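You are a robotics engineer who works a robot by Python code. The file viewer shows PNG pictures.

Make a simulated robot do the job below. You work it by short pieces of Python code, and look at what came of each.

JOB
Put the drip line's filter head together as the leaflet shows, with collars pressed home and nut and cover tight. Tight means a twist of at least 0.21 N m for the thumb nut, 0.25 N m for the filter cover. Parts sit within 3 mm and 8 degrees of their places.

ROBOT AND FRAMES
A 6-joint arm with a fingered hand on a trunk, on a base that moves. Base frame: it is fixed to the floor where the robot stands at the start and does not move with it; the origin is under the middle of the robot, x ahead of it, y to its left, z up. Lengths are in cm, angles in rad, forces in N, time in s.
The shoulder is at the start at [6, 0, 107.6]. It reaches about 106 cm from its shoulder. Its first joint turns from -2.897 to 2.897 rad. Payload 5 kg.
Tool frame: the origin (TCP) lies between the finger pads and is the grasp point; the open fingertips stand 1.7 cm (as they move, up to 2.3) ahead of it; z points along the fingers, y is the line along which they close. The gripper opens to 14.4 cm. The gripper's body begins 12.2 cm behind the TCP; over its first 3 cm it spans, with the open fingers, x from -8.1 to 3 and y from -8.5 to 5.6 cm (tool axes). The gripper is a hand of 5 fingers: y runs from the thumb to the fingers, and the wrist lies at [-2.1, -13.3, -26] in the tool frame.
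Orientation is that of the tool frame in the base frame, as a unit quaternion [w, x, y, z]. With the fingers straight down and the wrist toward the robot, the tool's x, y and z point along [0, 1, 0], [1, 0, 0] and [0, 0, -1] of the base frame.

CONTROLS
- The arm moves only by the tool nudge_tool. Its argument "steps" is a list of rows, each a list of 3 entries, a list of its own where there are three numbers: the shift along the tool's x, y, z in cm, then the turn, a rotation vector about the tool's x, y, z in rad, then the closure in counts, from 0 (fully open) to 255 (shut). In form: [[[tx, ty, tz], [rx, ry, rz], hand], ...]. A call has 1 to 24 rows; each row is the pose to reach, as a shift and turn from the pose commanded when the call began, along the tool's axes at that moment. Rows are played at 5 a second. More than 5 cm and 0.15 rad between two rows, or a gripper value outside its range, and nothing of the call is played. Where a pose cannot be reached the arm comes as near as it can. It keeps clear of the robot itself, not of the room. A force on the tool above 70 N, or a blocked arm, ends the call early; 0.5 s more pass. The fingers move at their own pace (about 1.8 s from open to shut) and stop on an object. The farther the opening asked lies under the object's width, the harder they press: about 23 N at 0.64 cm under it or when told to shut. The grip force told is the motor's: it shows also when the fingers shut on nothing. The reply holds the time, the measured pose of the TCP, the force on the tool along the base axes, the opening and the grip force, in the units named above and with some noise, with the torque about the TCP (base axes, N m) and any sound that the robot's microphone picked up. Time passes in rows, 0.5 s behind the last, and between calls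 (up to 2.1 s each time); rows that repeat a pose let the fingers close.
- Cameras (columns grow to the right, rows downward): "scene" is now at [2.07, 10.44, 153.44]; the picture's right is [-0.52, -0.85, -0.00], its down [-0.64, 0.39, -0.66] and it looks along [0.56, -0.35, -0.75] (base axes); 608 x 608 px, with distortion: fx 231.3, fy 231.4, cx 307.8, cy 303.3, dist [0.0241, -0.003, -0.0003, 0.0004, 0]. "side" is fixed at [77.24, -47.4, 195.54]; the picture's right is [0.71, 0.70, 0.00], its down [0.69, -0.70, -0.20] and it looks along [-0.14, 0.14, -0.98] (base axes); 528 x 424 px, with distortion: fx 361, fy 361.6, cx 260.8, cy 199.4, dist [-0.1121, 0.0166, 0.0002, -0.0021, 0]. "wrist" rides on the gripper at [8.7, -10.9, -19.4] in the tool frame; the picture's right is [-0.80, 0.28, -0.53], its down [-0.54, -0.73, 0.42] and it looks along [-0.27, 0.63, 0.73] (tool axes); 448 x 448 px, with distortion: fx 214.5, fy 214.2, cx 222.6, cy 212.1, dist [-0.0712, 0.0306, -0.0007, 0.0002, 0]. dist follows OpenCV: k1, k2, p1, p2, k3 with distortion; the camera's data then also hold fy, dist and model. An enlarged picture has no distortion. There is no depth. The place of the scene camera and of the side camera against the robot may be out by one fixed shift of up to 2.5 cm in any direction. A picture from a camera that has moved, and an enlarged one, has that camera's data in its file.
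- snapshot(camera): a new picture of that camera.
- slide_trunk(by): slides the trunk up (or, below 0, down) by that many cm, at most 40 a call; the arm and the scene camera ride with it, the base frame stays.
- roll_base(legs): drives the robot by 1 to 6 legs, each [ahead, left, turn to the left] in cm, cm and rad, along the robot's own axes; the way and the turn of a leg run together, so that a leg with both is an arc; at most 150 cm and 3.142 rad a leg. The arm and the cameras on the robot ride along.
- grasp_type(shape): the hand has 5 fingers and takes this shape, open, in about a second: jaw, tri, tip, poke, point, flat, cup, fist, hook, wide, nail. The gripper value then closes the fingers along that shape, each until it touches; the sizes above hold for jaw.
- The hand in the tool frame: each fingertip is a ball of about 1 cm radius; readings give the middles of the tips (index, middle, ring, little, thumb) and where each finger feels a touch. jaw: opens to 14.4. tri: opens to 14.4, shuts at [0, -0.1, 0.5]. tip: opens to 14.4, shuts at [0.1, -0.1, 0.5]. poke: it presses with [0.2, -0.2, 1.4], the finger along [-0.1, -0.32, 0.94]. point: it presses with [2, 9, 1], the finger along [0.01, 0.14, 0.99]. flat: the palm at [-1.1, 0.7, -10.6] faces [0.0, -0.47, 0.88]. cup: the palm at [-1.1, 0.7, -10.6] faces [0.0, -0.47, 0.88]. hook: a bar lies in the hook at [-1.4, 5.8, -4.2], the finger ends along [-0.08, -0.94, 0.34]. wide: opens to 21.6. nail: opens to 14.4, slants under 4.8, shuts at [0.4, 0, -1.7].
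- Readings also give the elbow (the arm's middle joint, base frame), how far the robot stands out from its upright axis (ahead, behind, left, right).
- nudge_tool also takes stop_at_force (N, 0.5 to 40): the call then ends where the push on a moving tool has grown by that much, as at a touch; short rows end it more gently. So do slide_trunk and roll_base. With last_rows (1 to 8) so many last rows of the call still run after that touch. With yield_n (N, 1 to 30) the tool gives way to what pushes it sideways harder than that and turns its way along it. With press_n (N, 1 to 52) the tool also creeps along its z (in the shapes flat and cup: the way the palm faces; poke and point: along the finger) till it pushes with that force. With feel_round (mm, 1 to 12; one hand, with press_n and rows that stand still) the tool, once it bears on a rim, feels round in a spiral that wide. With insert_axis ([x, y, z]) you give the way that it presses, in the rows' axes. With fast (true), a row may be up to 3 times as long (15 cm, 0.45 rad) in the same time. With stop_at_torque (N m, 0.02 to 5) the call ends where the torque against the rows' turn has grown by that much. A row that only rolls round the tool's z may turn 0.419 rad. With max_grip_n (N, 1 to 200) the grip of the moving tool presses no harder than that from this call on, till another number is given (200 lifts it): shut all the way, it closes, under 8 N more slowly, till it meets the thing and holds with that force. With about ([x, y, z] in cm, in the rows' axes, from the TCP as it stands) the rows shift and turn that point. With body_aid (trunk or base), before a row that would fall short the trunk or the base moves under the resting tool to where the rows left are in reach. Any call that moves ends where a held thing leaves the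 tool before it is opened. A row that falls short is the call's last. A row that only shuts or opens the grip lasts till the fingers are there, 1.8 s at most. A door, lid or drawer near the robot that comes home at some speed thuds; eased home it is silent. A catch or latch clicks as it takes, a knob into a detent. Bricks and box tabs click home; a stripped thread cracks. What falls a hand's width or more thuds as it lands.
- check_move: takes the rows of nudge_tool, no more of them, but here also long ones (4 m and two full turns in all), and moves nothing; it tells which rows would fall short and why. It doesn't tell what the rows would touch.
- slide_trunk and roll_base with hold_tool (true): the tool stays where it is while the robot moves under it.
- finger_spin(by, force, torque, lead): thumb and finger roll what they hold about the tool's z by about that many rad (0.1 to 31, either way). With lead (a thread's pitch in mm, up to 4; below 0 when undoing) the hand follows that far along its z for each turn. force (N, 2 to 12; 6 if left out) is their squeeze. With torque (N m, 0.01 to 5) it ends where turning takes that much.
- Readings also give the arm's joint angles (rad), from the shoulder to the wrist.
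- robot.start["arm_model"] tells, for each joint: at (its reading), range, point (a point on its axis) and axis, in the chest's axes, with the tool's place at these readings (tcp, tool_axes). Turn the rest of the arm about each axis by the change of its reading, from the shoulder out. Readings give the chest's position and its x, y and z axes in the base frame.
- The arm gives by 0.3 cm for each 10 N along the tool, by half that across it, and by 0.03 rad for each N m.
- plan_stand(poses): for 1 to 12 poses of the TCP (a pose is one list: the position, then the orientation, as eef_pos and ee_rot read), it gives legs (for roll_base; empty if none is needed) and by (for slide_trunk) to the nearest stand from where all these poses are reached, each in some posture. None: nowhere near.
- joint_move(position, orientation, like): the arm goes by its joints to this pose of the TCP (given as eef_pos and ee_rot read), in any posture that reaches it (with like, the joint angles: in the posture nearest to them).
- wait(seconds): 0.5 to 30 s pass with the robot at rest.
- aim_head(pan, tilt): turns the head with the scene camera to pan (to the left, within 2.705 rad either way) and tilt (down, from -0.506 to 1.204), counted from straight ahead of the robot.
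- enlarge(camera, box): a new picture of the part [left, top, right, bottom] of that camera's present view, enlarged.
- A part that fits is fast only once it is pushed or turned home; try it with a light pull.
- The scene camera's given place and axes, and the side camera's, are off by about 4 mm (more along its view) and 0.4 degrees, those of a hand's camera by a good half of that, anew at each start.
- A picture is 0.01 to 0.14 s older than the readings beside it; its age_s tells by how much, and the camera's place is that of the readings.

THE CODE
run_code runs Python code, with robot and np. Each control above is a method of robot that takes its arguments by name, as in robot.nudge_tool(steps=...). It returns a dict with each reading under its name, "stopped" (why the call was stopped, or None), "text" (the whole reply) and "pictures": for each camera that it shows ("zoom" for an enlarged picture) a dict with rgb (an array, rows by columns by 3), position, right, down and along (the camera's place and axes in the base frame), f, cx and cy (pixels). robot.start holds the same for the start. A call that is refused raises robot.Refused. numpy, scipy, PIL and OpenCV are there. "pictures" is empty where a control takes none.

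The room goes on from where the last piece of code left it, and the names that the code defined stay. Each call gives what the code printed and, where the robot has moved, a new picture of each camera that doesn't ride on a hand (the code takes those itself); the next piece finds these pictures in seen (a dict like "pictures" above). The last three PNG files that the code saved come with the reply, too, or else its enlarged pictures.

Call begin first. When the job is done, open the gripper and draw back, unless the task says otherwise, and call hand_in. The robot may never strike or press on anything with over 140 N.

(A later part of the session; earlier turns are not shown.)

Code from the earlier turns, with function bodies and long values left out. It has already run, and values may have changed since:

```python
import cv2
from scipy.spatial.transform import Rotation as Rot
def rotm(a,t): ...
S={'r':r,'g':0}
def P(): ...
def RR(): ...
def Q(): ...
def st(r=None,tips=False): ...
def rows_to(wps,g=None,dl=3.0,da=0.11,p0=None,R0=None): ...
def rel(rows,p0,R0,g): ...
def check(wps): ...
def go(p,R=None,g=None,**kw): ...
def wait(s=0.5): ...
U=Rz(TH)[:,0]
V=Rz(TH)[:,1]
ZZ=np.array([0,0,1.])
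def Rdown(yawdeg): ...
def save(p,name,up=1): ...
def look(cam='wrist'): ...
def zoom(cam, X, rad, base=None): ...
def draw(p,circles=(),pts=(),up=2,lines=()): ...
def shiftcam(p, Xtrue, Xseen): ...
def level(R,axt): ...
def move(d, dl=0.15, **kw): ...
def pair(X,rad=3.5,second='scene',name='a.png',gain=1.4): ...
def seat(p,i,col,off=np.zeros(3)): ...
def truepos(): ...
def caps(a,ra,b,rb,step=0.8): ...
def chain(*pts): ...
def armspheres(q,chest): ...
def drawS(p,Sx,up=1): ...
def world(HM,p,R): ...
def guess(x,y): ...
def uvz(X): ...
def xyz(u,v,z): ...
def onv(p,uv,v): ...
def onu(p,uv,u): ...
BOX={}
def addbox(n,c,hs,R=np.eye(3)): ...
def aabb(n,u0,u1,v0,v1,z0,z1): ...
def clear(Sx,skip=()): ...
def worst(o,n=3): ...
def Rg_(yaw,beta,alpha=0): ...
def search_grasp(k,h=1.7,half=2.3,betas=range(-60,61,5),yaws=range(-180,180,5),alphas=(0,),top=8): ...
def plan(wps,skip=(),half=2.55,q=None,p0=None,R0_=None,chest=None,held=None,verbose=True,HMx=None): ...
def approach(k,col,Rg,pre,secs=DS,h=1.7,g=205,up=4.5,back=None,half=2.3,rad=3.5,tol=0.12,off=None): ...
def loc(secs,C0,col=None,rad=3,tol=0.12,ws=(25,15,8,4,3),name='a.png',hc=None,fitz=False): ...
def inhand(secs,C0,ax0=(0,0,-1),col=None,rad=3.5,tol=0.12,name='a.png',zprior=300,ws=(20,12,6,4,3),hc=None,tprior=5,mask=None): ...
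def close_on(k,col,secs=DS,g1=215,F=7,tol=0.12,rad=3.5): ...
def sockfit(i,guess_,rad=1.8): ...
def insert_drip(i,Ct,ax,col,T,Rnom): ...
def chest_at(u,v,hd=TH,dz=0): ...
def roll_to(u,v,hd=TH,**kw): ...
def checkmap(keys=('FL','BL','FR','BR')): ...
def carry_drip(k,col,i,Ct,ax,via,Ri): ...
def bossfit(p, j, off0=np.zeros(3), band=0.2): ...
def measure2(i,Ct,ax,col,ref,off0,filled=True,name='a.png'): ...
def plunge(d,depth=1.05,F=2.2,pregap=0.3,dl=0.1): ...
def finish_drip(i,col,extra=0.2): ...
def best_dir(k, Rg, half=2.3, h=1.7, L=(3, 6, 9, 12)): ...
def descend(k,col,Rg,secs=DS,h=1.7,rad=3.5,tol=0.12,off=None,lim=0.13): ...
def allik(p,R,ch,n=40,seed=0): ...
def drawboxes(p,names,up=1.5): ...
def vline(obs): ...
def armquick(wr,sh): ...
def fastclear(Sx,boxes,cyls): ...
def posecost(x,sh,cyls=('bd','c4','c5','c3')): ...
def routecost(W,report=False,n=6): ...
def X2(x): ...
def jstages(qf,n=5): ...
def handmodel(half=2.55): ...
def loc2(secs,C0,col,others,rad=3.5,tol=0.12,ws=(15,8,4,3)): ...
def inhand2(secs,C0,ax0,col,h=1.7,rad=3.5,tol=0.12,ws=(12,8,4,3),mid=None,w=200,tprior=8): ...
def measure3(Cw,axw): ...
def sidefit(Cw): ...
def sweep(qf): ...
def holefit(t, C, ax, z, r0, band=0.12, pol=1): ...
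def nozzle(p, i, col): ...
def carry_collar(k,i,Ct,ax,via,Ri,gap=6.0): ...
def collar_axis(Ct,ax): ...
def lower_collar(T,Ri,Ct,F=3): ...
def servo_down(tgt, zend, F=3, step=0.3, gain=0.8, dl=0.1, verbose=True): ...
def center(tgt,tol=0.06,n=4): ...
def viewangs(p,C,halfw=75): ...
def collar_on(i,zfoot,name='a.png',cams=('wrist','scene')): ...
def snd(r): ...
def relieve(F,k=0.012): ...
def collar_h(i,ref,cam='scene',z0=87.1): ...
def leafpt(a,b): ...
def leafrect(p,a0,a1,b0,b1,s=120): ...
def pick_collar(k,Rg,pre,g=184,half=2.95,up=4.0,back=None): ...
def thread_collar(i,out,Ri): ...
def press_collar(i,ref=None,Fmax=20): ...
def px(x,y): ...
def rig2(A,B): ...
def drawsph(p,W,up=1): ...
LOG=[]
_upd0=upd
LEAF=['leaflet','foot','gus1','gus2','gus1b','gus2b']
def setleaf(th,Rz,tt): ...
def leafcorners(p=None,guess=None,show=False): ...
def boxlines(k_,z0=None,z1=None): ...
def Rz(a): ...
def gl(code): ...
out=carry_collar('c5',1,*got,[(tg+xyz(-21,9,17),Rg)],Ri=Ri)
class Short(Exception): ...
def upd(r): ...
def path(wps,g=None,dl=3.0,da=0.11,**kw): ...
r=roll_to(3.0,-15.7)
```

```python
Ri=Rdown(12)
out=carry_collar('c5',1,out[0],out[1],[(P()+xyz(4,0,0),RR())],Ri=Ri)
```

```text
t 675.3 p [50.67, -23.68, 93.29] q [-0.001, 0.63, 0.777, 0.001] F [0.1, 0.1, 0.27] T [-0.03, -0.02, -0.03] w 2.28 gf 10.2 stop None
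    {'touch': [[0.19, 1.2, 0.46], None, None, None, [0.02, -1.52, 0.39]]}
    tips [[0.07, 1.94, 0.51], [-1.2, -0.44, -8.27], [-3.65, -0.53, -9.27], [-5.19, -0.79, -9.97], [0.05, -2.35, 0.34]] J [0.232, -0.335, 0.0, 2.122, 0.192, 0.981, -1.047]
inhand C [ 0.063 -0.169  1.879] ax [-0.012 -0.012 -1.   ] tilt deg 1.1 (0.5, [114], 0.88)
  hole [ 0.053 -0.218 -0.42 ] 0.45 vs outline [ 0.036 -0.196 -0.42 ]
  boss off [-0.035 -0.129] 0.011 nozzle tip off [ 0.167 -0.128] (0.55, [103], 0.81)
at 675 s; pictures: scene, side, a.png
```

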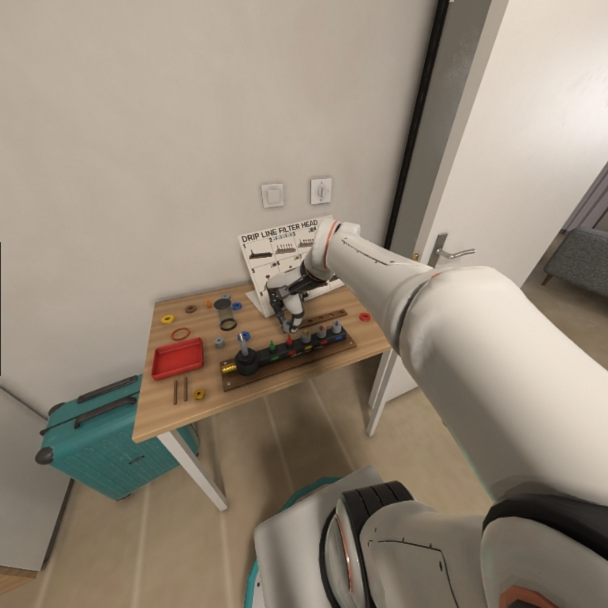

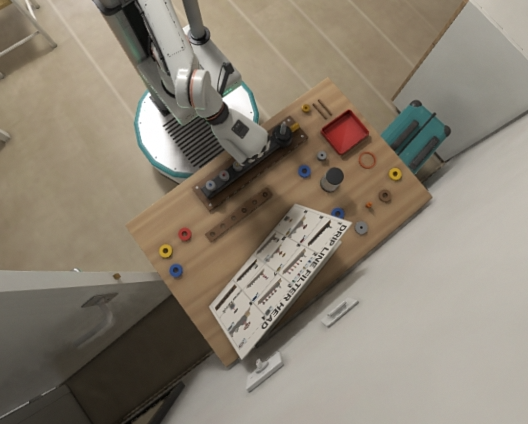

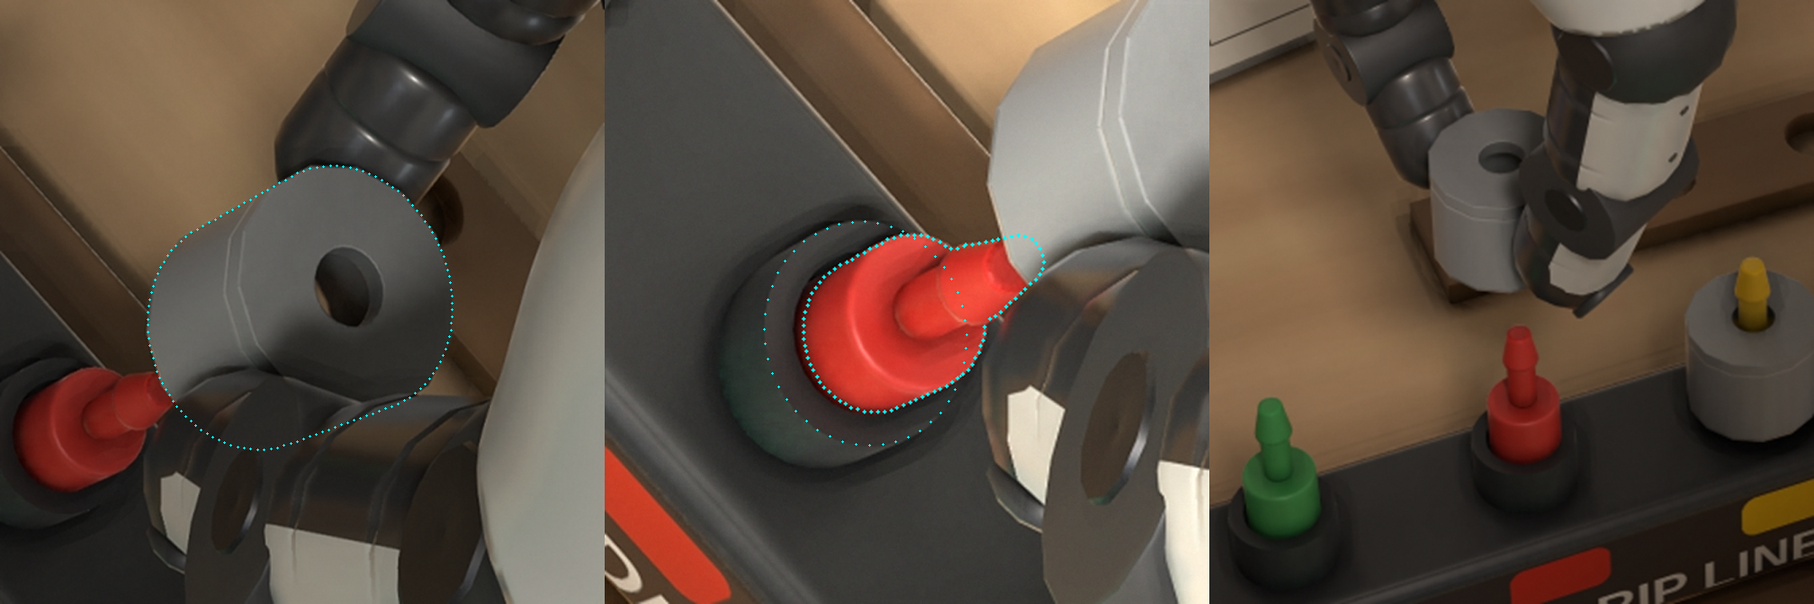

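```python
out=(out[0],out[1],out[2],out[2]+np.array([0.05,-0.05,3]))
foot=thread_collar(1,out,Ri)
```

```text
gap 0.29 None
wrist boss off [-0.202 -0.485] 0.015 foot-boss [0.172 0.596] 0.01 top-boss [0.211 0.605] 0.023
scene boss off [ 0.029 -0.053] 0.02 foot-boss [-0.059  0.075] 0.012 top-boss [-0.062  0.103] 0.021
  centre [-0.029  0.084]
   z 87.70 xy [-0.13 -0.11] F [-1.3, -0.5, 2.4] 
   z 87.66 xy [0.12 0.06] F [-0.9, -0.3, 2.3] STOP
foot 0.05
wrist boss off [-0.065 -0.125] 0.006 foot-boss [-0.101 -0.322] 0.01 top-boss [-0.075 -0.326] 0.018
scene boss off [ 0.018 -0.044] 0.005 foot-boss [-0.153 -0.31 ] 0.01 top-boss [-0.151 -0.299] 0.011
  centre [ 0.191 -0.078]
   z 87.61 xy [-0.06  0.12] F [0.0, -0.6, 0.5] 
   z 87.29 xy [-0.11 -0.02] F [0.3, -0.4, -0.5] 
   z 86.98 xy [-0.03  0.08] F [-0.2, 1.3, 0.5] 
   z 86.86 xy [-0.02  0.03] F [-1.9, 4.1, 3.2] STOP
foot -0.67
t 696.2 p [50.72, -23.83, 86.87] q [-0.003, 0.626, 0.779, -0.008] F [-1.9, 3.17, 2.5] T [0.05, 0.0, -0.01] w 2.08 gf 9.9 stop None
    {'touch': [[0.23, 1.2, 0.62], None, None, None, [0.11, -1.53, 0.43]]}
at 696 s; pictures: scene, side, a.png
```

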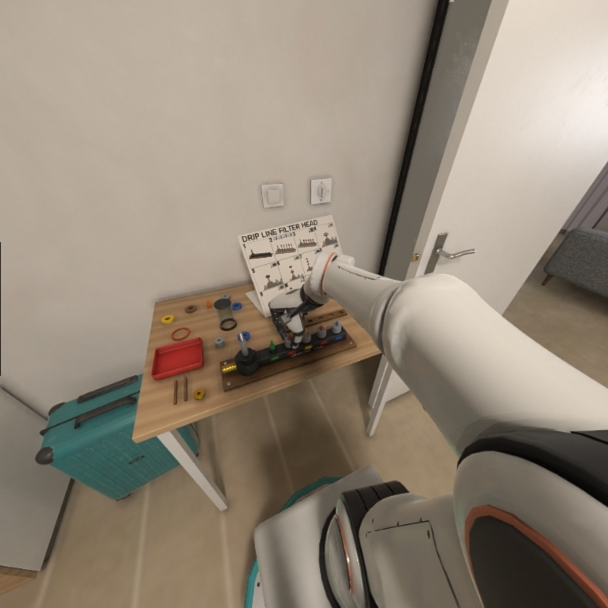

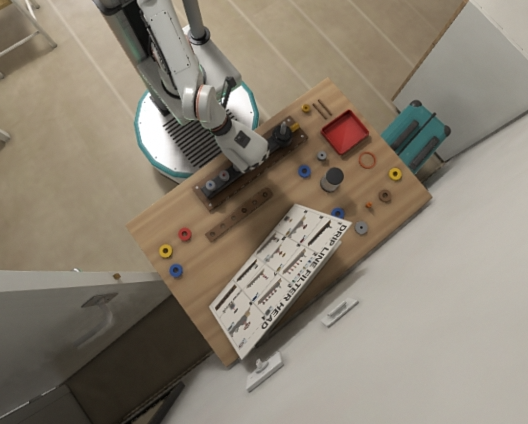

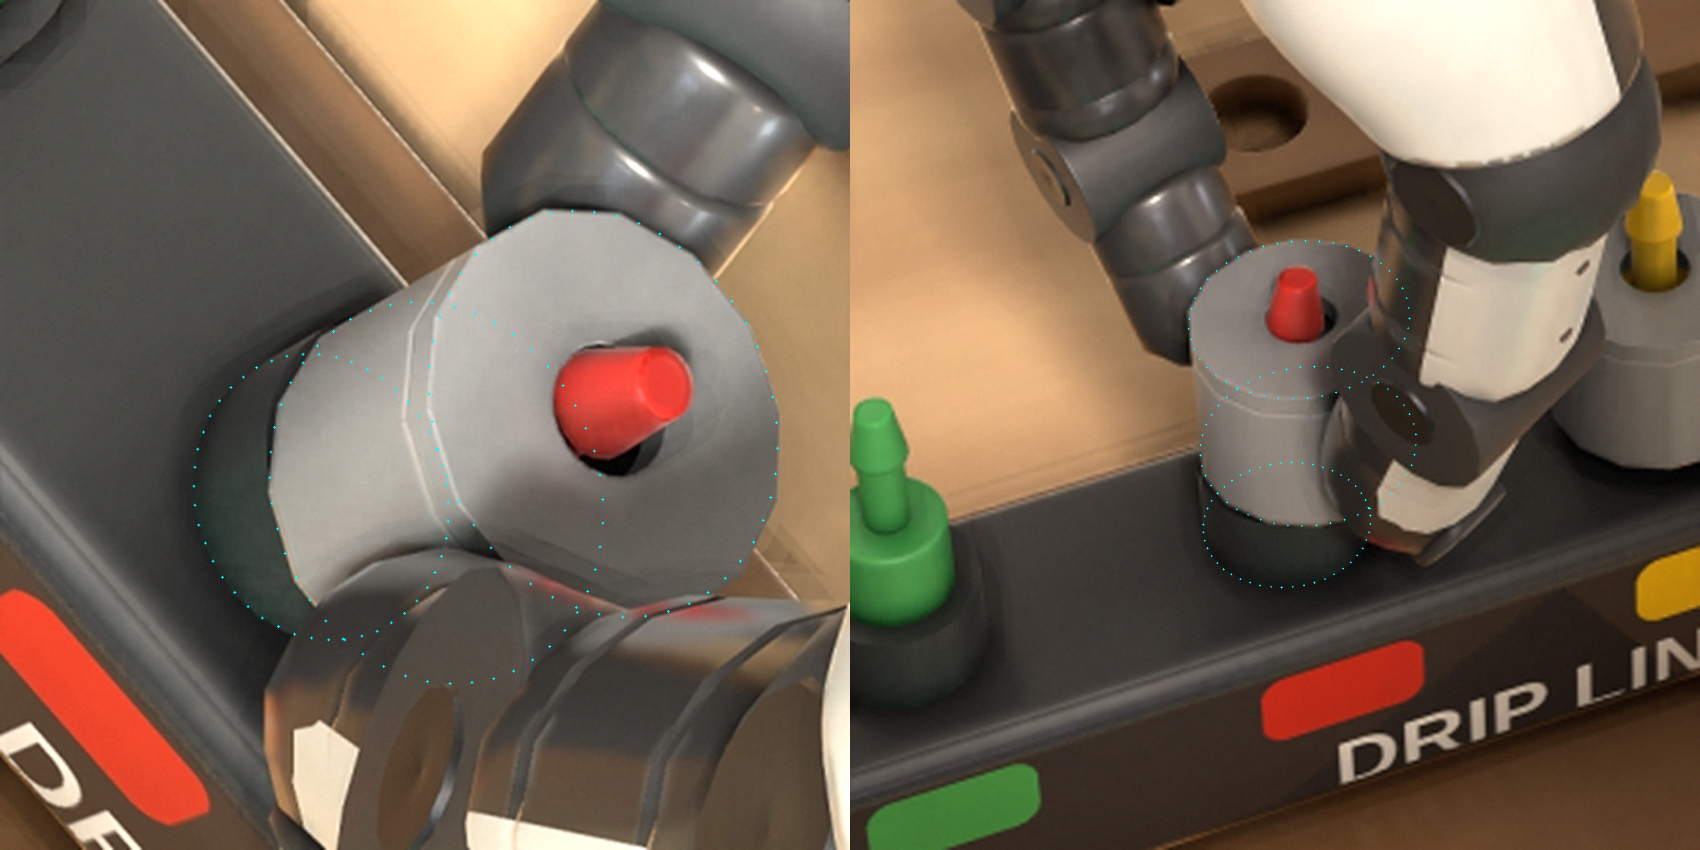

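```python
print(press_collar(1,0))
```

```text
press [(np.float64(-0.02), [-1.0, 3.0, 5.0]), (np.float64(-0.06), [-5.0, 3.0, 9.0]), (np.float64(-0.09), [-3.0, 2.0, 13.0]), (np.float64(-0.11), [-2.0, 3.0, 15.0]), (np.float64(-0.15), [-3.0, 1.0, 16.0]), (np.float64(-0.18), [-2.0, 2.0, 21.0])]
pull [(np.float64(-0.13), np.float64(12.2)), (np.float64(-0.02), np.float64(3.8)), (np.float64(-0.01), np.float64(2.5)), (np.float64(0.02), np.float64(-1.8)), (np.float64(0.02), np.float64(-1.2)), (np.float64(0.16), np.float64(-4.8))]
scene collar top z 87.09 lateral 0.02 0.012 0.035
True
at 718 s; pictures: scene, side, a.png
```

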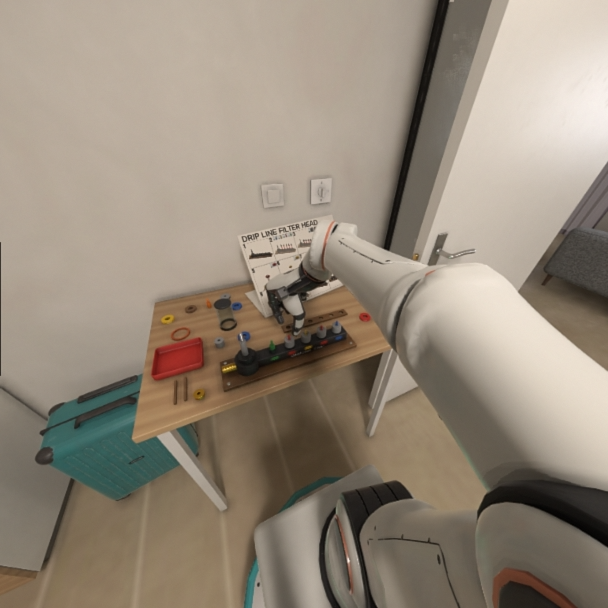

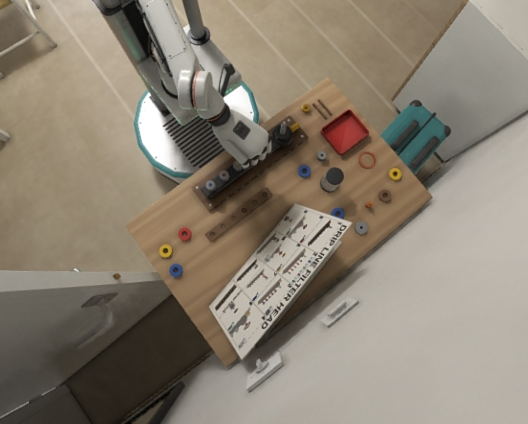

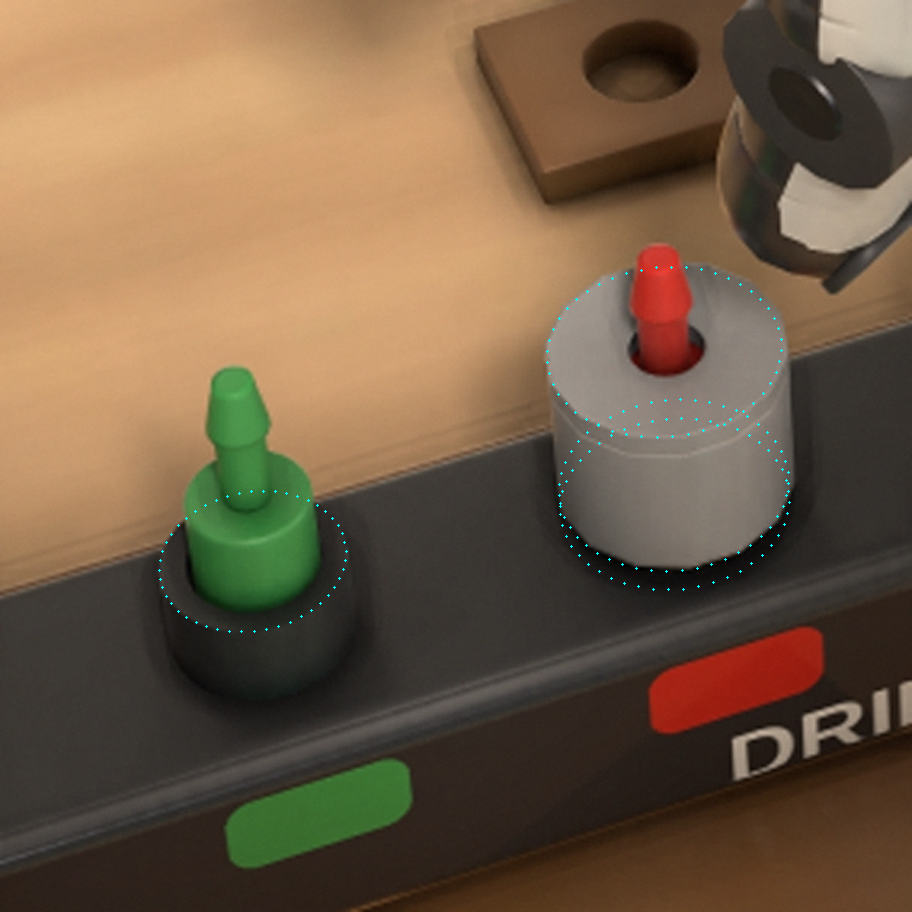

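```python
c,hs,RL=BOX['leaflet'];nL=RL[:,0];wL=RL[:,1];uL=RL[:,2];print(uvz(nL),uvz(wL),uvz(uL))
def onleaf(zz,inside,behind):
    c,hs,RL=BOX['leaflet'];s=(zz-c[2]-behind*RL[2,0])/RL[2,2]
    return c+RL@np.array([behind,-hs[1]+inside,s])
half=3.4;HMx,ni,nt=handmodel(half);HMx2=np.vstack([HMx,[[-2.1,-13.3,-26,6.8]]]);itip=np.array([0.03,half,0.6])
def Rpsr(ps_,ph_,ro_):
    z=np.cos(ph_)*(np.cos(ps_)*U+np.sin(ps_)*V)-np.sin(ph_)*ZZ;y=np.sin(ps_)*U-np.cos(ps_)*V;x=np.cross(y,z)
    return np.c_[x,y,z]@Rot.from_rotvec([0,0,ro_]).as_matrix()
res=[]
for zz in (85,87,89):
  Tc=onleaf(zz,1.3,1.9)
  for ps_ in range(10,91,10):
    for ph_ in range(10,81,10):
        for ro_ in range(-60,61,15):
            Rr=Rpsr(*np.radians([ps_,ph_,ro_]));m=99;ww=None
            for d in (0*U,-wL*1.7,-wL*3.4,-wL*3.4-U*3,-wL*3.4-U*7):
                W_=world(HMx2,Tc+d-Rr@itip,Rr);o=clear(W_[2:],skip=('c5','c4'))
                if min(o.values())<m: m=min(o.values());ww=worst(o)
            o=clear(world(HMx2,Tc-8*U-Rr@itip,Rr),skip=tuple(LEAF));m2=min(o.values())
            res.append((round(min(m,m2),2),zz,ps_,ph_,ro_,ww,worst(o,1)))
res.sort(key=lambda r:-r[0])
for r in res[:25]: print(r)
```

```text
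[ 0.843  0.179 -0.507] [-0.208  0.978 -0.   ] [0.496 0.106 0.862]
(np.float64(0.04), 89, 90, 40, 60, [('leaflet', 0.0), ('gus2', 3.0), ('gus2b', 3.5)], [('door', 0.1)])
(np.float64(-0.17), 85, 90, 50, 60, [('leaflet', -0.2), ('gus2b', 1.4), ('gus2', 4.5)], [('door', 1.4)])
(np.float64(-0.17), 87, 90, 50, 60, [('leaflet', -0.2), ('gus2b', 1.2), ('gus2', 3.5)], [('door', 2.2)])
(np.float64(-0.17), 89, 90, 50, 60, [('leaflet', -0.2), ('gus2', 2.4), ('gus2b', 2.5)], [('door', 3.1)])
(np.float64(-0.33), 85, 90, 60, 45, [('leaflet', -0.3), ('gus2b', 2.5), ('foot', 5.0)], [('door', 2.8)])
(np.float64(-0.33), 87, 90, 60, 45, [('leaflet', -0.3), ('gus2b', 1.6), ('gus2', 4.8)], [('door', 3.2)])
(np.float64(-0.33), 89, 90, 60, 45, [('leaflet', -0.3), ('gus2b', 1.6), ('gus2', 3.7)], [('door', 3.8)])
(np.float64(-0.35), 85, 90, 60, 60, [('leaflet', -0.3), ('gus2b', 0.8), ('gus2', 4.2)], [('table', 3.9)])
(np.float64(-0.35), 87, 90, 60, 60, [('leaflet', -0.3), ('gus2b', 0.3), ('gus2', 3.1)], [('table', 5.9)])
(np.float64(-0.35), 89, 90, 60, 60, [('leaflet', -0.3), ('gus2b', 1.5), ('gus2', 2.0)], [('door', 7.4)])
(np.float64(-0.39), 85, 80, 50, 60, [('leaflet', -0.4), ('gus2b', 0.7), ('gus2', 3.6)], [('door', 2.7)])
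(np.float64(-0.39), 87, 80, 50, 60, [('leaflet', -0.4), ('gus2b', 0.8), ('gus2', 2.5)], [('door', 3.3)])
(np.float64(-0.39), 89, 80, 50, 60, [('leaflet', -0.4), ('gus2', 1.5), ('gus2b', 2.3)], [('door', 4.0)])
(np.float64(-0.47), 89, 90, 30, 60, [('leaflet', 0.2), ('gus2', 3.8), ('gus2b', 4.5)], [('door', -0.5)])
(np.float64(-0.51), 85, 80, 60, 45, [('leaflet', -0.5), ('gus2b', 1.4), ('gus2', 4.9)], [('table', 3.9)])
(np.float64(-0.51), 87, 80, 60, 45, [('leaflet', -0.5), ('gus2b', 0.6), ('gus2', 3.7)], [('door', 5.5)])
(np.float64(-0.51), 89, 80, 60, 45, [('leaflet', -0.5), ('gus2b', 1.1), ('gus2', 2.6)], [('door', 5.9)])
(np.float64(-0.52), 89, 80, 40, 60, [('door', -0.5), ('leaflet', 3.7), ('handle', 4.8)], [('door', -0.4)])
(np.float64(-0.56), 89, 80, 60, 30, [('leaflet', -0.6), ('gus2b', 1.5), ('gus2', 4.3)], [('door', 2.8)])
(np.float64(-0.6), 85, 70, 50, 45, [('leaflet', -0.6), ('gus2b', 0.8), ('gus2', 4.1)], [('door', 3.0)])
(np.float64(-0.6), 87, 70, 50, 45, [('leaflet', -0.6), ('gus2b', 0.4), ('gus2', 3.0)], [('door', 3.3)])
(np.float64(-0.6), 89, 70, 50, 45, [('leaflet', -0.6), ('gus2b', 1.6), ('gus2', 1.9)], [('door', 3.6)])
(np.float64(-0.65), 85, 90, 70, 60, [('leaflet', -0.6), ('gus2b', 0.2), ('gus2', 3.5)], [('table', 3.9)])
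(np.float64(-0.65), 87, 90, 70, 60, [('leaflet', -0.6), ('gus2b', -0.4), ('gus2', 2.5)], [('table', 5.9)])
(np.float64(-0.65), 89, 90, 70, 60, [('leaflet', -0.6), ('gus2b', 0.4), ('gus2', 1.6)], [('table', 7.9)])
at 718 s; pictures: none, as the robot has not moved
```

```python
wp=[(P()+xyz(2,0,5),RR()),(xyz(62,-36,104),Rdown(-5))]
if plan(wp,half=2.95): path(wp)
r=upd(robot.grasp_type(shape='hook'));S['g']=0;wait(1.0);print(S['r']['text'])
p1=zoom('side',P()+[-2,0,8],16);p2=zoom('scene',P()+[0,0,8],16);p3=look('wrist')
save(np.hstack([cv2.resize(p1['rgb'],(747,600)),cv2.resize(p2['rgb'],(600,600)),cv2.resize(p3['rgb'],(600,600))]),'a.png')
```

```text
0 ok  err 0.0 step 0.06 J6 1.03 marg 0.50 hand [('d1n', 4.7), ('d2n', 5.9), ('k1', 6.0)] arm [('d2n', 27.0), ('stud', 27.0)] [ 0.22 -0.28  1.96  0.09  1.11 -1.01]
1 ok  err 0.0 step 0.05 J6 1.12 marg 0.64 hand [('d2n', 8.5), ('d1n', 8.5), ('k2', 9.8)] arm [('door', 23.4), ('table', 27.6)] [ 0.53  0.03  1.51  0.03  1.26 -1.02]
time: 723.1
eef_pos: [56.69, -43.99, 103.75]
ee_rot: [-0.001, 0.737, 0.676, 0.0]
ft_force: [-0.5, 0.5, 0.1]
mean force: [0.38, 0.26, -0.11]
ft_torque: [0.0, 0.04, 0.02]
gripper_width: 3.98
grasp_force: 0.0
shape: hook
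fingertips: [[1.18, 4.63, -2.28], [-1.54, 5.26, -1.5], [-4.03, 4.34, -2.22], [-6.66, 2.98, -4.26], [7.02, 6.8, -6.0]]
joint angles: [0.532, 0.024, 0.0, 1.518, 0.033, 1.255, -1.016]
elbow: [10.76, -19.85, 125.14]
trunk travel left (down, up): [-30.5, 28.5]
robot x, y, heading: [0.98, -16.22, -0.126]
stands out: [69.8, 31.9, 31.9, 31.9]
chest position: [1.31, -16.1, 89.62]
chest axes: [[0.9917, -0.1288, -0.0007], [0.1288, 0.9917, 0.0002], [0.0007, -0.0002, 1.0]]
head pan, tilt: [-0.398, 0.649]
at 723 s; pictures: scene, side, a.png
```

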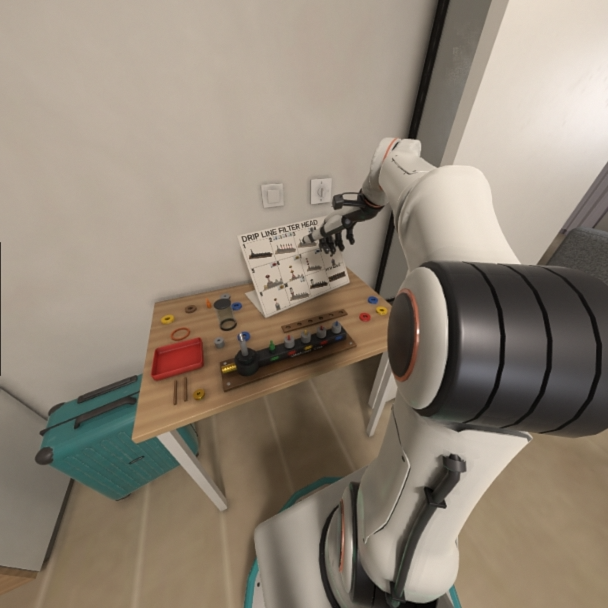

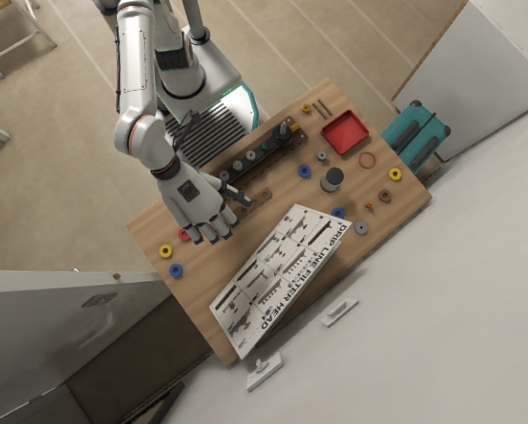

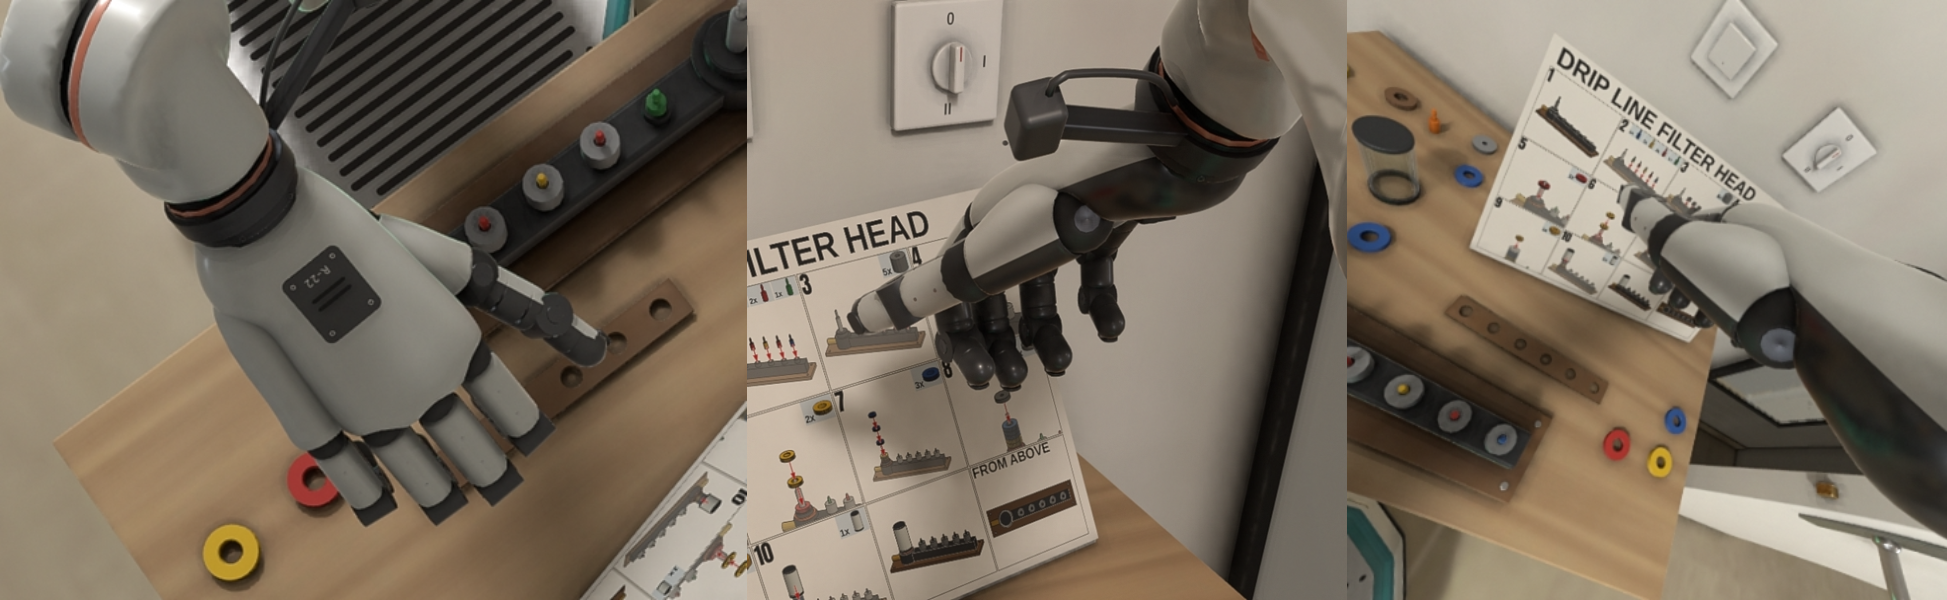

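```python
HK=chain((0.9,4.2,-9.5,1.5),(1.3,8.3,-6.2,1.3),(1.25,6.8,-3.2,1.2),(1.18,4.63,-2.28,1.05))+chain((-1.5,4.4,-9.4,1.5),(-1.5,9,-5.6,1.3),(-1.5,7.5,-2.4,1.2),(-1.54,5.26,-1.5,1.05))
HK+=chain((-3.9,4,-9.8,1.5),(-4.2,8,-6.2,1.3),(-4.1,6.5,-3.1,1.2),(-4.03,4.34,-2.22,1.05))+chain((-6.4,3.3,-10.2,1.5),(-6.9,6.3,-7.6,1.2),(-6.8,5,-5,1.1),(-6.66,2.98,-4.26,1.05))
HK+=chain((0.9,-4.5,-13,2.3),(3.5,1,-9.3,1.8),(5.7,4.3,-7.5,1.4),(7.02,6.8,-6,1.2))
H0,ni,nt=handmodel(2.55);HK=np.vstack([np.array(HK),H0[ni+nt:][H0[ni+nt:,2]<-10.1]])
Wm=world(HK,P(),RR());save(np.hstack([cv2.resize(drawsph(p1,Wm),(996,800)),cv2.resize(drawsph(p2,Wm),(800,800))]),'a.png')
TIPS=np.array([[1.18,4.63,-2.28],[-1.54,5.26,-1.5],[-4.03,4.34,-2.22]])
c,hs,RL=BOX['leaflet'];nL,wL,uL=RL.T
Rb=np.c_[uL,-wL,nL];print(np.linalg.det(Rb))
res=[]
for yw in range(0,46,5):
  for pt in range(-20,21,4):
    for ro in range(-20,21,4):
        Rr=Rb@Rot.from_euler('xyz',[yw,pt,ro],degrees=True).as_matrix()
        if (Rr[:,2]@wL)<-0.01: Rr=Rb@Rot.from_euler('xyz',[-yw,pt,ro],degrees=True).as_matrix()
        for bh in (2.0,2.4,2.8,3.2):
            T0=onleaf(89.5,0.9,bh);pp=T0-Rr@TIPS[1];tw=(TIPS@Rr.T+pp-c)@RL;ins=tw[:,1]+hs[1]
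            m=99
            for d in (0,1.5,3,4.5):
                o=clear(world(HK,pp-wL*d,Rr));m_=min(o.values())
                if m_<m: m=m_;ww=worst(o)
            res.append((round(m,2),yw,pt,ro,bh,ins.round(1),tw[:,0].round(1),ww,Rr,pp))
res.sort(key=lambda r:-r[0])
for r in res[:12]: print(r[:8])
```

```text
1.0000000000000002
(np.float64(-0.15), 45, -16, -4, 3.2, array([1. , 0.9, 0.9]), array([3. , 3.2, 1.4]), [('leaflet', -0.2), ('wall', 3.2), ('door', 4.1)])
(np.float64(-0.17), 40, -16, -4, 3.2, array([1.1, 0.9, 1. ]), array([3. , 3.2, 1.4]), [('leaflet', -0.2), ('wall', 3.5), ('door', 5.6)])
(np.float64(-0.18), 20, 16, -12, 3.2, array([1.7, 0.9, 1. ]), array([1.5, 3.2, 2.9]), [('leaflet', -0.2), ('foot', 3.7), ('table', 4.2)])
(np.float64(-0.18), 35, -16, 0, 3.2, array([1. , 0.9, 1.2]), array([3. , 3.2, 1.4]), [('leaflet', -0.2), ('wall', 3.7), ('gus2b', 6.1)])
(np.float64(-0.19), 20, -16, 12, 3.2, array([0.6, 0.9, 1.9]), array([3. , 3.2, 1.6]), [('leaflet', -0.2), ('gus2b', 4.5), ('wall', 4.6)])
(np.float64(-0.19), 20, 16, -8, 3.2, array([1.5, 0.9, 1.1]), array([1.5, 3.2, 2.9]), [('leaflet', -0.2), ('foot', 3.7), ('table', 4.2)])
(np.float64(-0.19), 20, 16, -4, 3.2, array([1.4, 0.9, 1.3]), array([1.5, 3.2, 2.9]), [('leaflet', -0.2), ('foot', 3.7), ('table', 4.2)])
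(np.float64(-0.2), 25, -16, 8, 3.2, array([0.7, 0.9, 1.7]), array([3. , 3.2, 1.5]), [('leaflet', -0.2), ('wall', 4.3), ('gus2b', 5.1)])
(np.float64(-0.2), 25, -16, 12, 3.2, array([0.5, 0.9, 1.9]), array([3. , 3.2, 1.5]), [('leaflet', -0.2), ('wall', 4.3), ('gus2b', 4.8)])
(np.float64(-0.2), 25, -16, 16, 3.2, array([0.3, 0.9, 2. ]), array([3. , 3.2, 1.5]), [('leaflet', -0.2), ('wall', 4.4), ('gus2b', 4.6)])
(np.float64(-0.2), 45, -12, -8, 3.2, array([1.2, 0.9, 0.7]), array([2.8, 3.2, 1.5]), [('leaflet', -0.2), ('door', 3.2), ('wall', 3.7)])
(np.float64(-0.21), 25, -20, 12, 3.2, array([0.5, 0.9, 1.8]), array([3.2, 3.2, 1.4]), [('leaflet', -0.2), ('wall', 3.8), ('gus2b', 4.9)])
at 723 s; pictures: a.png
```

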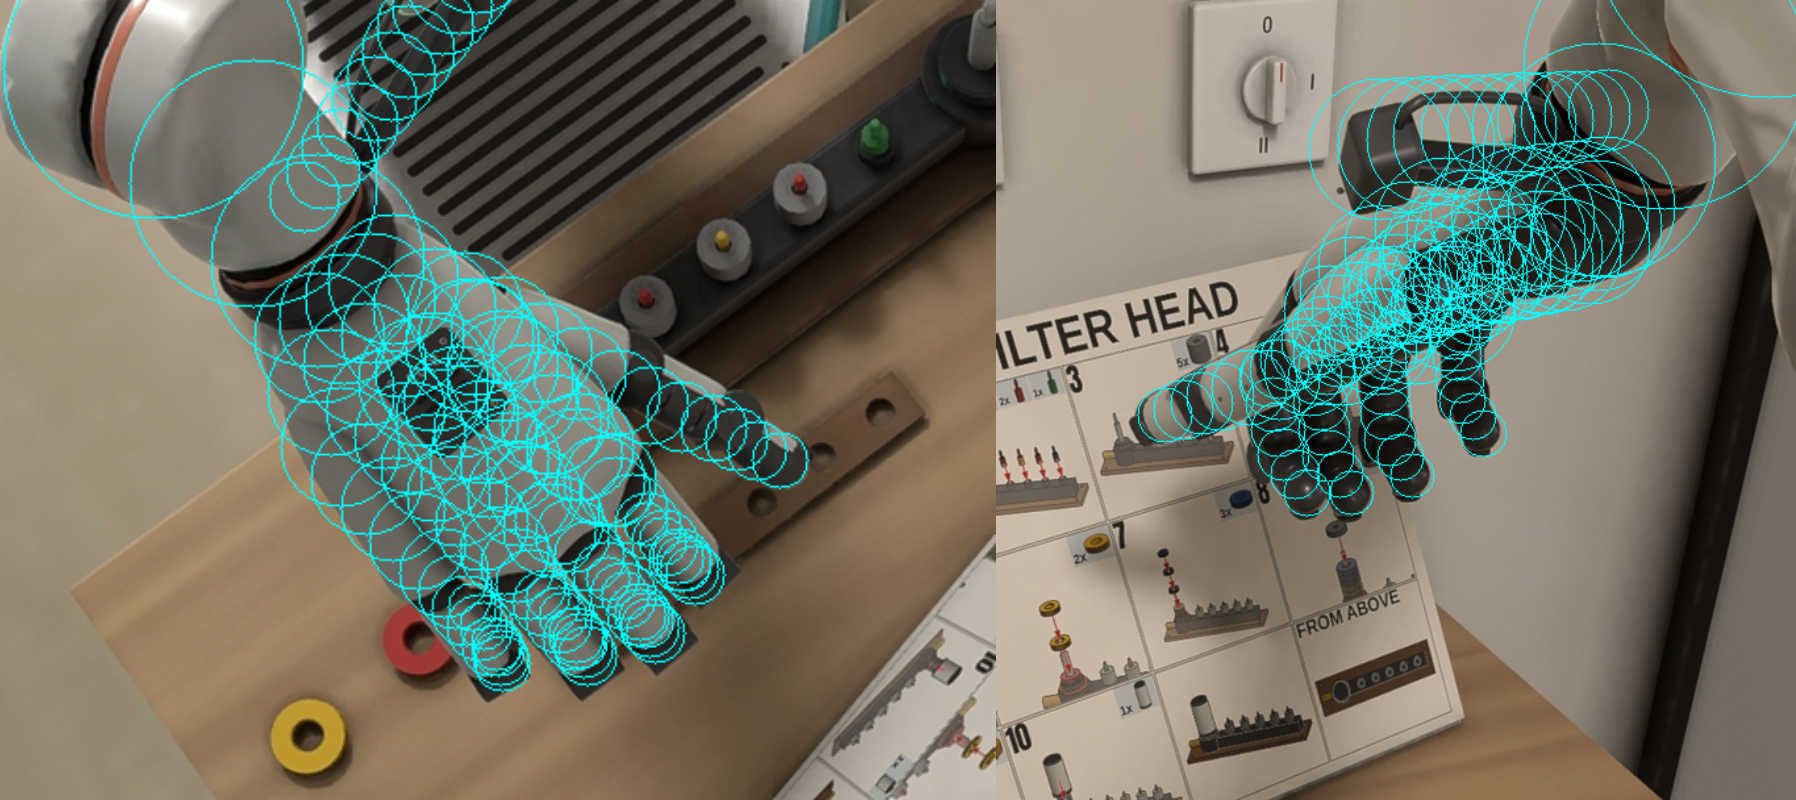

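```python
TIPS4=np.vstack([TIPS,[-6.66,2.98,-4.26]])
sub={k_:BOX[k_] for k_ in ['leaflet','foot','gus2','gus2b','table','wall','door','handle','latch']}
def clr(W_):
    o={}
    for n,(c_,h_,R_) in sub.items():
        d=np.abs((W_[:,:3]-c_)@R_)-h_;o[n]=(np.linalg.norm(np.maximum(d,0),axis=1)+np.minimum(d.max(1),0)-W_[:,3]).min()
    return o
res=[]
for yw in range(5,51,5):
  for pt in list(range(-60,-15,5))+list(range(0,36,5)):
    for ro in range(-30,31,6):
        Rr=Rb@Rot.from_euler('xyz',[yw,pt,ro],degrees=True).as_matrix()
        if (Rr[:,2]@wL)<-0.01: Rr=Rb@Rot.from_euler('xyz',[-yw,pt,ro],degrees=True).as_matrix()
        for bh in (2.2,2.7,3.2,3.7,4.2,4.7):
            T0=onleaf(89.5,0.9,bh);pp=T0-Rr@TIPS[1];tw=(TIPS4@Rr.T+pp-c)@RL;ins=tw[:,1]+hs[1]
            beh=np.where(tw[:,0]>0)[0];first=beh[np.argmin(tw[beh,0])]
            if ins[first]<0.6: continue
            m=99
            for d in (0,1,2,3.5,5):
                o=clr(world(HK,pp-wL*d,Rr));m_=min(o.values())
                if m_<m: m=m_;ww=worst(o)
                if m<-0.1: break
            res.append((round(m,2),yw,pt,ro,bh,ins.round(1),tw[:,0].round(1),ww,Rr,pp))
res.sort(key=lambda r:-r[0])
for r in res[:20]: print(r[:8])
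```

```text
(np.float64(0.88), 30, 25, -6, 4.7, array([1.3, 0.9, 1.1, 0.9]), array([2.7, 4.7, 4.8, 3.7]), [('door', 0.9), ('leaflet', 3.3), ('table', 3.6)])
(np.float64(0.81), 30, 15, 0, 4.7, array([1.1, 0.9, 1.3, 1.5]), array([3. , 4.7, 4.3, 2.6]), [('leaflet', 0.8), ('foot', 3.7), ('table', 4.2)])
(np.float64(0.79), 30, 20, -6, 4.2, array([1.3, 0.9, 1.1, 0.9]), array([2.3, 4.2, 4. , 2.6]), [('leaflet', 0.8), ('foot', 3.5), ('table', 4.0)])
(np.float64(0.77), 30, 20, 0, 4.2, array([1.1, 0.9, 1.3, 1.5]), array([2.3, 4.2, 4. , 2.6]), [('leaflet', 0.8), ('foot', 3.4), ('table', 3.8)])
(np.float64(0.76), 25, 20, -6, 4.2, array([1.4, 0.9, 1.1, 1.2]), array([2.4, 4.2, 4.1, 2.7]), [('leaflet', 0.8), ('foot', 3.4), ('table', 4.0)])
(np.float64(0.76), 30, 20, -6, 4.7, array([1.3, 0.9, 1.1, 0.9]), array([2.8, 4.7, 4.5, 3.1]), [('leaflet', 0.8), ('foot', 3.5), ('table', 4.0)])
(np.float64(0.73), 25, 30, -12, 4.7, array([1.5, 0.9, 0.9, 0.5]), array([2.5, 4.7, 5. , 4.3]), [('leaflet', 0.7), ('table', 2.7), ('foot', 2.8)])
(np.float64(0.69), 25, 20, -6, 4.7, array([1.4, 0.9, 1.1, 1.2]), array([2.9, 4.7, 4.6, 3.2]), [('leaflet', 0.7), ('foot', 3.4), ('table', 4.0)])
(np.float64(0.63), 25, 25, -12, 4.7, array([1.6, 0.9, 0.9, 0.5]), array([2.7, 4.7, 4.8, 3.7]), [('leaflet', 0.6), ('foot', 3.1), ('table', 3.6)])
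(np.float64(0.63), 30, 30, -6, 4.7, array([1.2, 0.9, 1.1, 0.8]), array([2.5, 4.7, 5. , 4.2]), [('door', 0.6), ('table', 2.8), ('leaflet', 3.2)])
(np.float64(0.61), 25, 15, -6, 4.2, array([1.4, 0.9, 1.1, 1.2]), array([2.6, 4.2, 3.8, 2.2]), [('leaflet', 0.6), ('foot', 3.8), ('table', 4.3)])
(np.float64(0.6), 30, 25, -6, 4.2, array([1.3, 0.9, 1.1, 0.9]), array([2.2, 4.2, 4.3, 3.2]), [('leaflet', 0.6), ('foot', 3.2), ('table', 3.6)])
(np.float64(0.59), 30, 20, 0, 4.7, array([1.1, 0.9, 1.3, 1.5]), array([2.8, 4.7, 4.5, 3.1]), [('leaflet', 0.6), ('foot', 3.4), ('table', 3.8)])
(np.float64(0.58), 35, 20, 6, 4.2, array([0.7, 0.9, 1.5, 1.8]), array([2.3, 4.2, 4. , 2.6]), [('leaflet', 0.6), ('foot', 3.1), ('table', 3.5)])
(np.float64(0.57), 20, 25, -18, 4.7, array([1.8, 0.9, 0.7, 0.2]), array([2.7, 4.7, 4.9, 3.8]), [('leaflet', 0.6), ('foot', 3.1), ('table', 3.6)])
(np.float64(0.57), 25, 15, 0, 4.2, array([1.1, 0.9, 1.4, 1.8]), array([2.6, 4.2, 3.8, 2.2]), [('leaflet', 0.6), ('foot', 3.7), ('table', 4.2)])
(np.float64(0.57), 25, 25, -12, 4.2, array([1.6, 0.9, 0.9, 0.5]), array([2.2, 4.2, 4.3, 3.2]), [('leaflet', 0.6), ('foot', 3.1), ('table', 3.6)])
(np.float64(0.57), 25, 25, -6, 4.2, array([1.4, 0.9, 1.1, 1.2]), array([2.2, 4.2, 4.3, 3.2]), [('leaflet', 0.6), ('foot', 3.1), ('table', 3.6)])
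(np.float64(0.57), 30, 15, -6, 4.2, array([1.3, 0.9, 1.1, 0.9]), array([2.5, 4.2, 3.8, 2.1]), [('leaflet', 0.6), ('foot', 3.9), ('table', 4.3)])
(np.float64(0.57), 30, 15, 0, 4.2, array([1.1, 0.9, 1.3, 1.5]), array([2.5, 4.2, 3.8, 2.1]), [('leaflet', 0.6), ('foot', 3.7), ('table', 4.2)])
at 723 s; pictures: none, as the robot has not moved
```

```python
def hookpose(yw,pt,ro,bh,zz,ins=0.9):
    c,hs,RL=BOX['leaflet'];nL,wL,uL=RL.T;Rb=np.c_[uL,-wL,nL]
    Rr=Rb@Rot.from_euler('xyz',[yw,pt,ro],degrees=True).as_matrix()
    if (Rr[:,2]@wL)<-0.01: Rr=Rb@Rot.from_euler('xyz',[-yw,pt,ro],degrees=True).as_matrix()
    return onleaf(zz,ins,bh)-Rr@TIPS[1],Rr
for yw,pt,ro,bh,zz in [(28,15,-2,4.5,91),(25,15,-4,4.4,92)]:
    pp,Rr=hookpose(yw,pt,ro,bh,zz);print('TCP',uvz(pp),'wrist',uvz(pp+Rr@[-2.1,-13.3,-26]),'axes',[uvz(a) for a in Rr.T])
    wp=[(pp+xyz(-16,4,12),Rr),(pp-wL*4.5+xyz(-7,0,2),Rr),(pp-wL*4.5,Rr),(pp,Rr)]
    plan(wp,HMx=HK);q_=S['plan_q']
    plan([(pp-nL*1+xyz(-10,1.5,0),Rr)],HMx=HK,skip=tuple(LEAF),q=q_,p0=pp,R0_=Rr)
    print(check(wp)[:200])
```

```text
TCP [ 90.823 -46.985  92.636] wrist [ 62.924 -53.718  98.431] axes [array([0.254, 0.089, 0.963]), array([ 0.64 , -0.762, -0.098]), array([ 0.725,  0.642, -0.25 ])]
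0 ok  err 0.0 step 0.08 J6 0.89 marg 0.80 hand [('gus2', 10.3), ('latch', 11.8), ('leaflet', 12.4)] arm [('door', 13.8), ('latch', 16.2)] [ 0.74  0.22  1.77  1.39  0.89 -0.64]
1 ok  err 0.0 step 0.06 J6 0.88 marg 0.83 hand [('leaflet', 1.8), ('latch', 3.7), ('door', 4.2)] arm [('latch', 1.9), ('door', 2.4)] [ 0.73  0.67  1.36  1.44  0.88 -0.7 ]
2 ok  err 0.0 step 0.08 J6 0.80 marg 1.05 hand [('leaflet', 1.2), ('latch', 2.9), ('door', 3.9)] arm [('latch', 1.1), ('door', 2.1)] [ 0.66  0.86  1.09  1.4   0.8  -0.56]
3 ok  err 0.0 step 0.07 J6 0.76 marg 1.12 hand [('leaflet', 0.8), ('latch', 4.4), ('wall', 5.0)] arm [('latch', 2.6), ('door', 3.6)] [ 0.62  0.75  1.27  1.53  0.76 -0.68]
0 ok  err 0.0 step 0.08 J6 0.78 marg 0.89 hand [('table', 5.8), ('wall', 7.4), ('latch', 7.5)] arm [('latch', 5.7), ('door', 6.7)] [ 0.71  0.49  1.68  1.6   0.89 -0.91]
every row is in reach
fingertips at the last pose, as now bent (base frame): [[85.0, -63.4, 94.2], [85.2, -63.6, 91.4], [83.5, -63.4, 89.2], [80.4, -63.5, 87.4], [84.7, -66.7, 100.5]]
TCP [ 91.437 -46.763  93.394] wrist [ 63.269 -52.335  99.122] axes [array([0.246, 0.122, 0.962]), array([ 0.616, -0.786, -0.058]), array([ 0.749,  0.606, -0.268])]
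0 ok  err 0.0 step 0.09 J6 0.82 marg 0.79 hand [('gus2', 10.2), ('latch', 12.3), ('leaflet', 12.6)] arm [('door', 14.7), ('latch', 17.3)] [ 0.71  0.19  1.78  1.45  0.82 -0.66]
1 ok  err 0.0 step 0.06 J6 0.82 marg 0.82 hand [('leaflet', 1.9), ('latch', 4.8), ('door', 5.5)] arm [('latch', 3.1), ('door', 3.7)] [ 0.71  0.64  1.38  1.51  0.82 -0.74]
2 ok  err 0.0 step 0.08 J6 0.74 marg 1.08 hand [('leaflet', 1.2), ('latch', 4.3), ('wall', 4.3)] arm [('latch', 2.5), ('door', 3.5)] [ 0.65  0.83  1.11  1.47  0.74 -0.61]
3 ok  err 0.0 step 0.06 J6 0.70 marg 1.14 hand [('leaflet', 0.6), ('wall', 4.6), ('gus2', 5.6)] arm [('latch', 4.0), ('door', 4.9)] [ 0.6   0.73  1.29  1.61  0.7  -0.73]
0 ok  err 0.0 step 0.08 J6 0.72 marg 0.87 hand [('table', 6.9), ('wall', 7.0), ('b3', 8.7)] arm [('latch', 7.1), ('door', 8.1)] [ 0.69  0.47  1.7   1.68  0.84 -0.97]
every row is in reach
fingertips at the last pose, as now bent (base frame): [[85.4, -63.2, 95.2], [85.7, -63.6, 92.4], [84.0, -63.4, 90.2], [80.9, -63.4, 88.4], [85.0, -66.3, 101.7]]
at 723 s; pictures: scene, side
```

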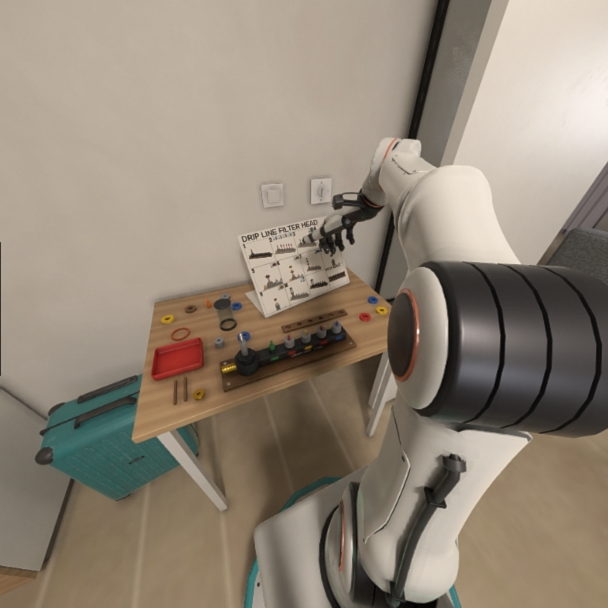

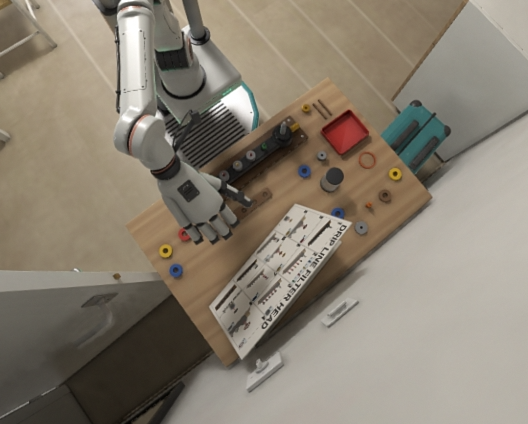

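```python
pp,Rr=hookpose(26,16,-3,4.4,91.5)
wp=[(pp+xyz(-16,4,12),Rr),(pp-wL*4.8+xyz(-8,0,2),Rr),(pp-wL*4.8,Rr),(pp,Rr)]
if plan(wp,HMx=HK):
    go(*wp[0],dl=2.0);r=go(*wp[1],dl=1.0,stop_at_force=4);st(tips=True)
def leafview():
    X_=onleaf(91,0,0);p1=zoom('side',X_+[-4,0,3],15);p3=look('wrist');p2=zoom('scene',X_,14)
    c,hs,RL=BOX['leaflet'];L=[(c+RL@[0,-hs[1],-hs[2]],c+RL@[0,-hs[1],hs[2]])]
    save(np.hstack([cv2.resize(draw(p1,lines=L),(747,600)),cv2.resize(draw(p2,lines=L),(600,600)),cv2.resize(draw(p3,lines=L),(600,600))]),'a.png')
leafview()
```

```text
0 ok  err 0.0 step 0.09 J6 0.85 marg 0.77 hand [('gus2', 10.3), ('latch', 12.1), ('leaflet', 12.6)] arm [('door', 14.4), ('latch', 16.8)] [ 0.73  0.2   1.79  1.46  0.85 -0.69]
1 ok  err 0.0 step 0.05 J6 0.85 marg 0.81 hand [('leaflet', 2.6), ('latch', 4.2), ('door', 5.1)] arm [('latch', 2.9), ('door', 3.3)] [ 0.74  0.64  1.41  1.51  0.87 -0.77]
2 ok  err 0.0 step 0.07 J6 0.77 marg 1.07 hand [('leaflet', 1.5), ('latch', 3.5), ('door', 4.5)] arm [('latch', 1.7), ('door', 2.7)] [ 0.66  0.85  1.11  1.48  0.77 -0.62]
3 ok  err 0.0 step 0.07 J6 0.74 marg 1.14 hand [('leaflet', 0.8), ('wall', 4.8), ('latch', 5.1)] arm [('latch', 3.3), ('door', 4.3)] [ 0.61  0.74  1.3   1.62  0.74 -0.75]
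t 734.0 p [76.59, -62.04, 95.17] q [-0.193, 0.765, 0.194, 0.583] F [-0.9, 0.1, 0.3] T [-0.01, -0.02, -0.01] w 3.98 gf 0.1 stop None
    {"joints allow a turn about the tool's z of": [1.222, -1.571]}
    tips [[1.18, 4.63, -2.28], [-1.51, 5.19, -1.45], [-4.03, 4.34, -2.22], [-6.66, 2.98, -4.26], [7.02, 6.8, -6.0]] J [0.735, 0.635, 0.0, 1.41, 1.501, 0.874, -0.768]
at 734 s; pictures: scene, side, a.png
```

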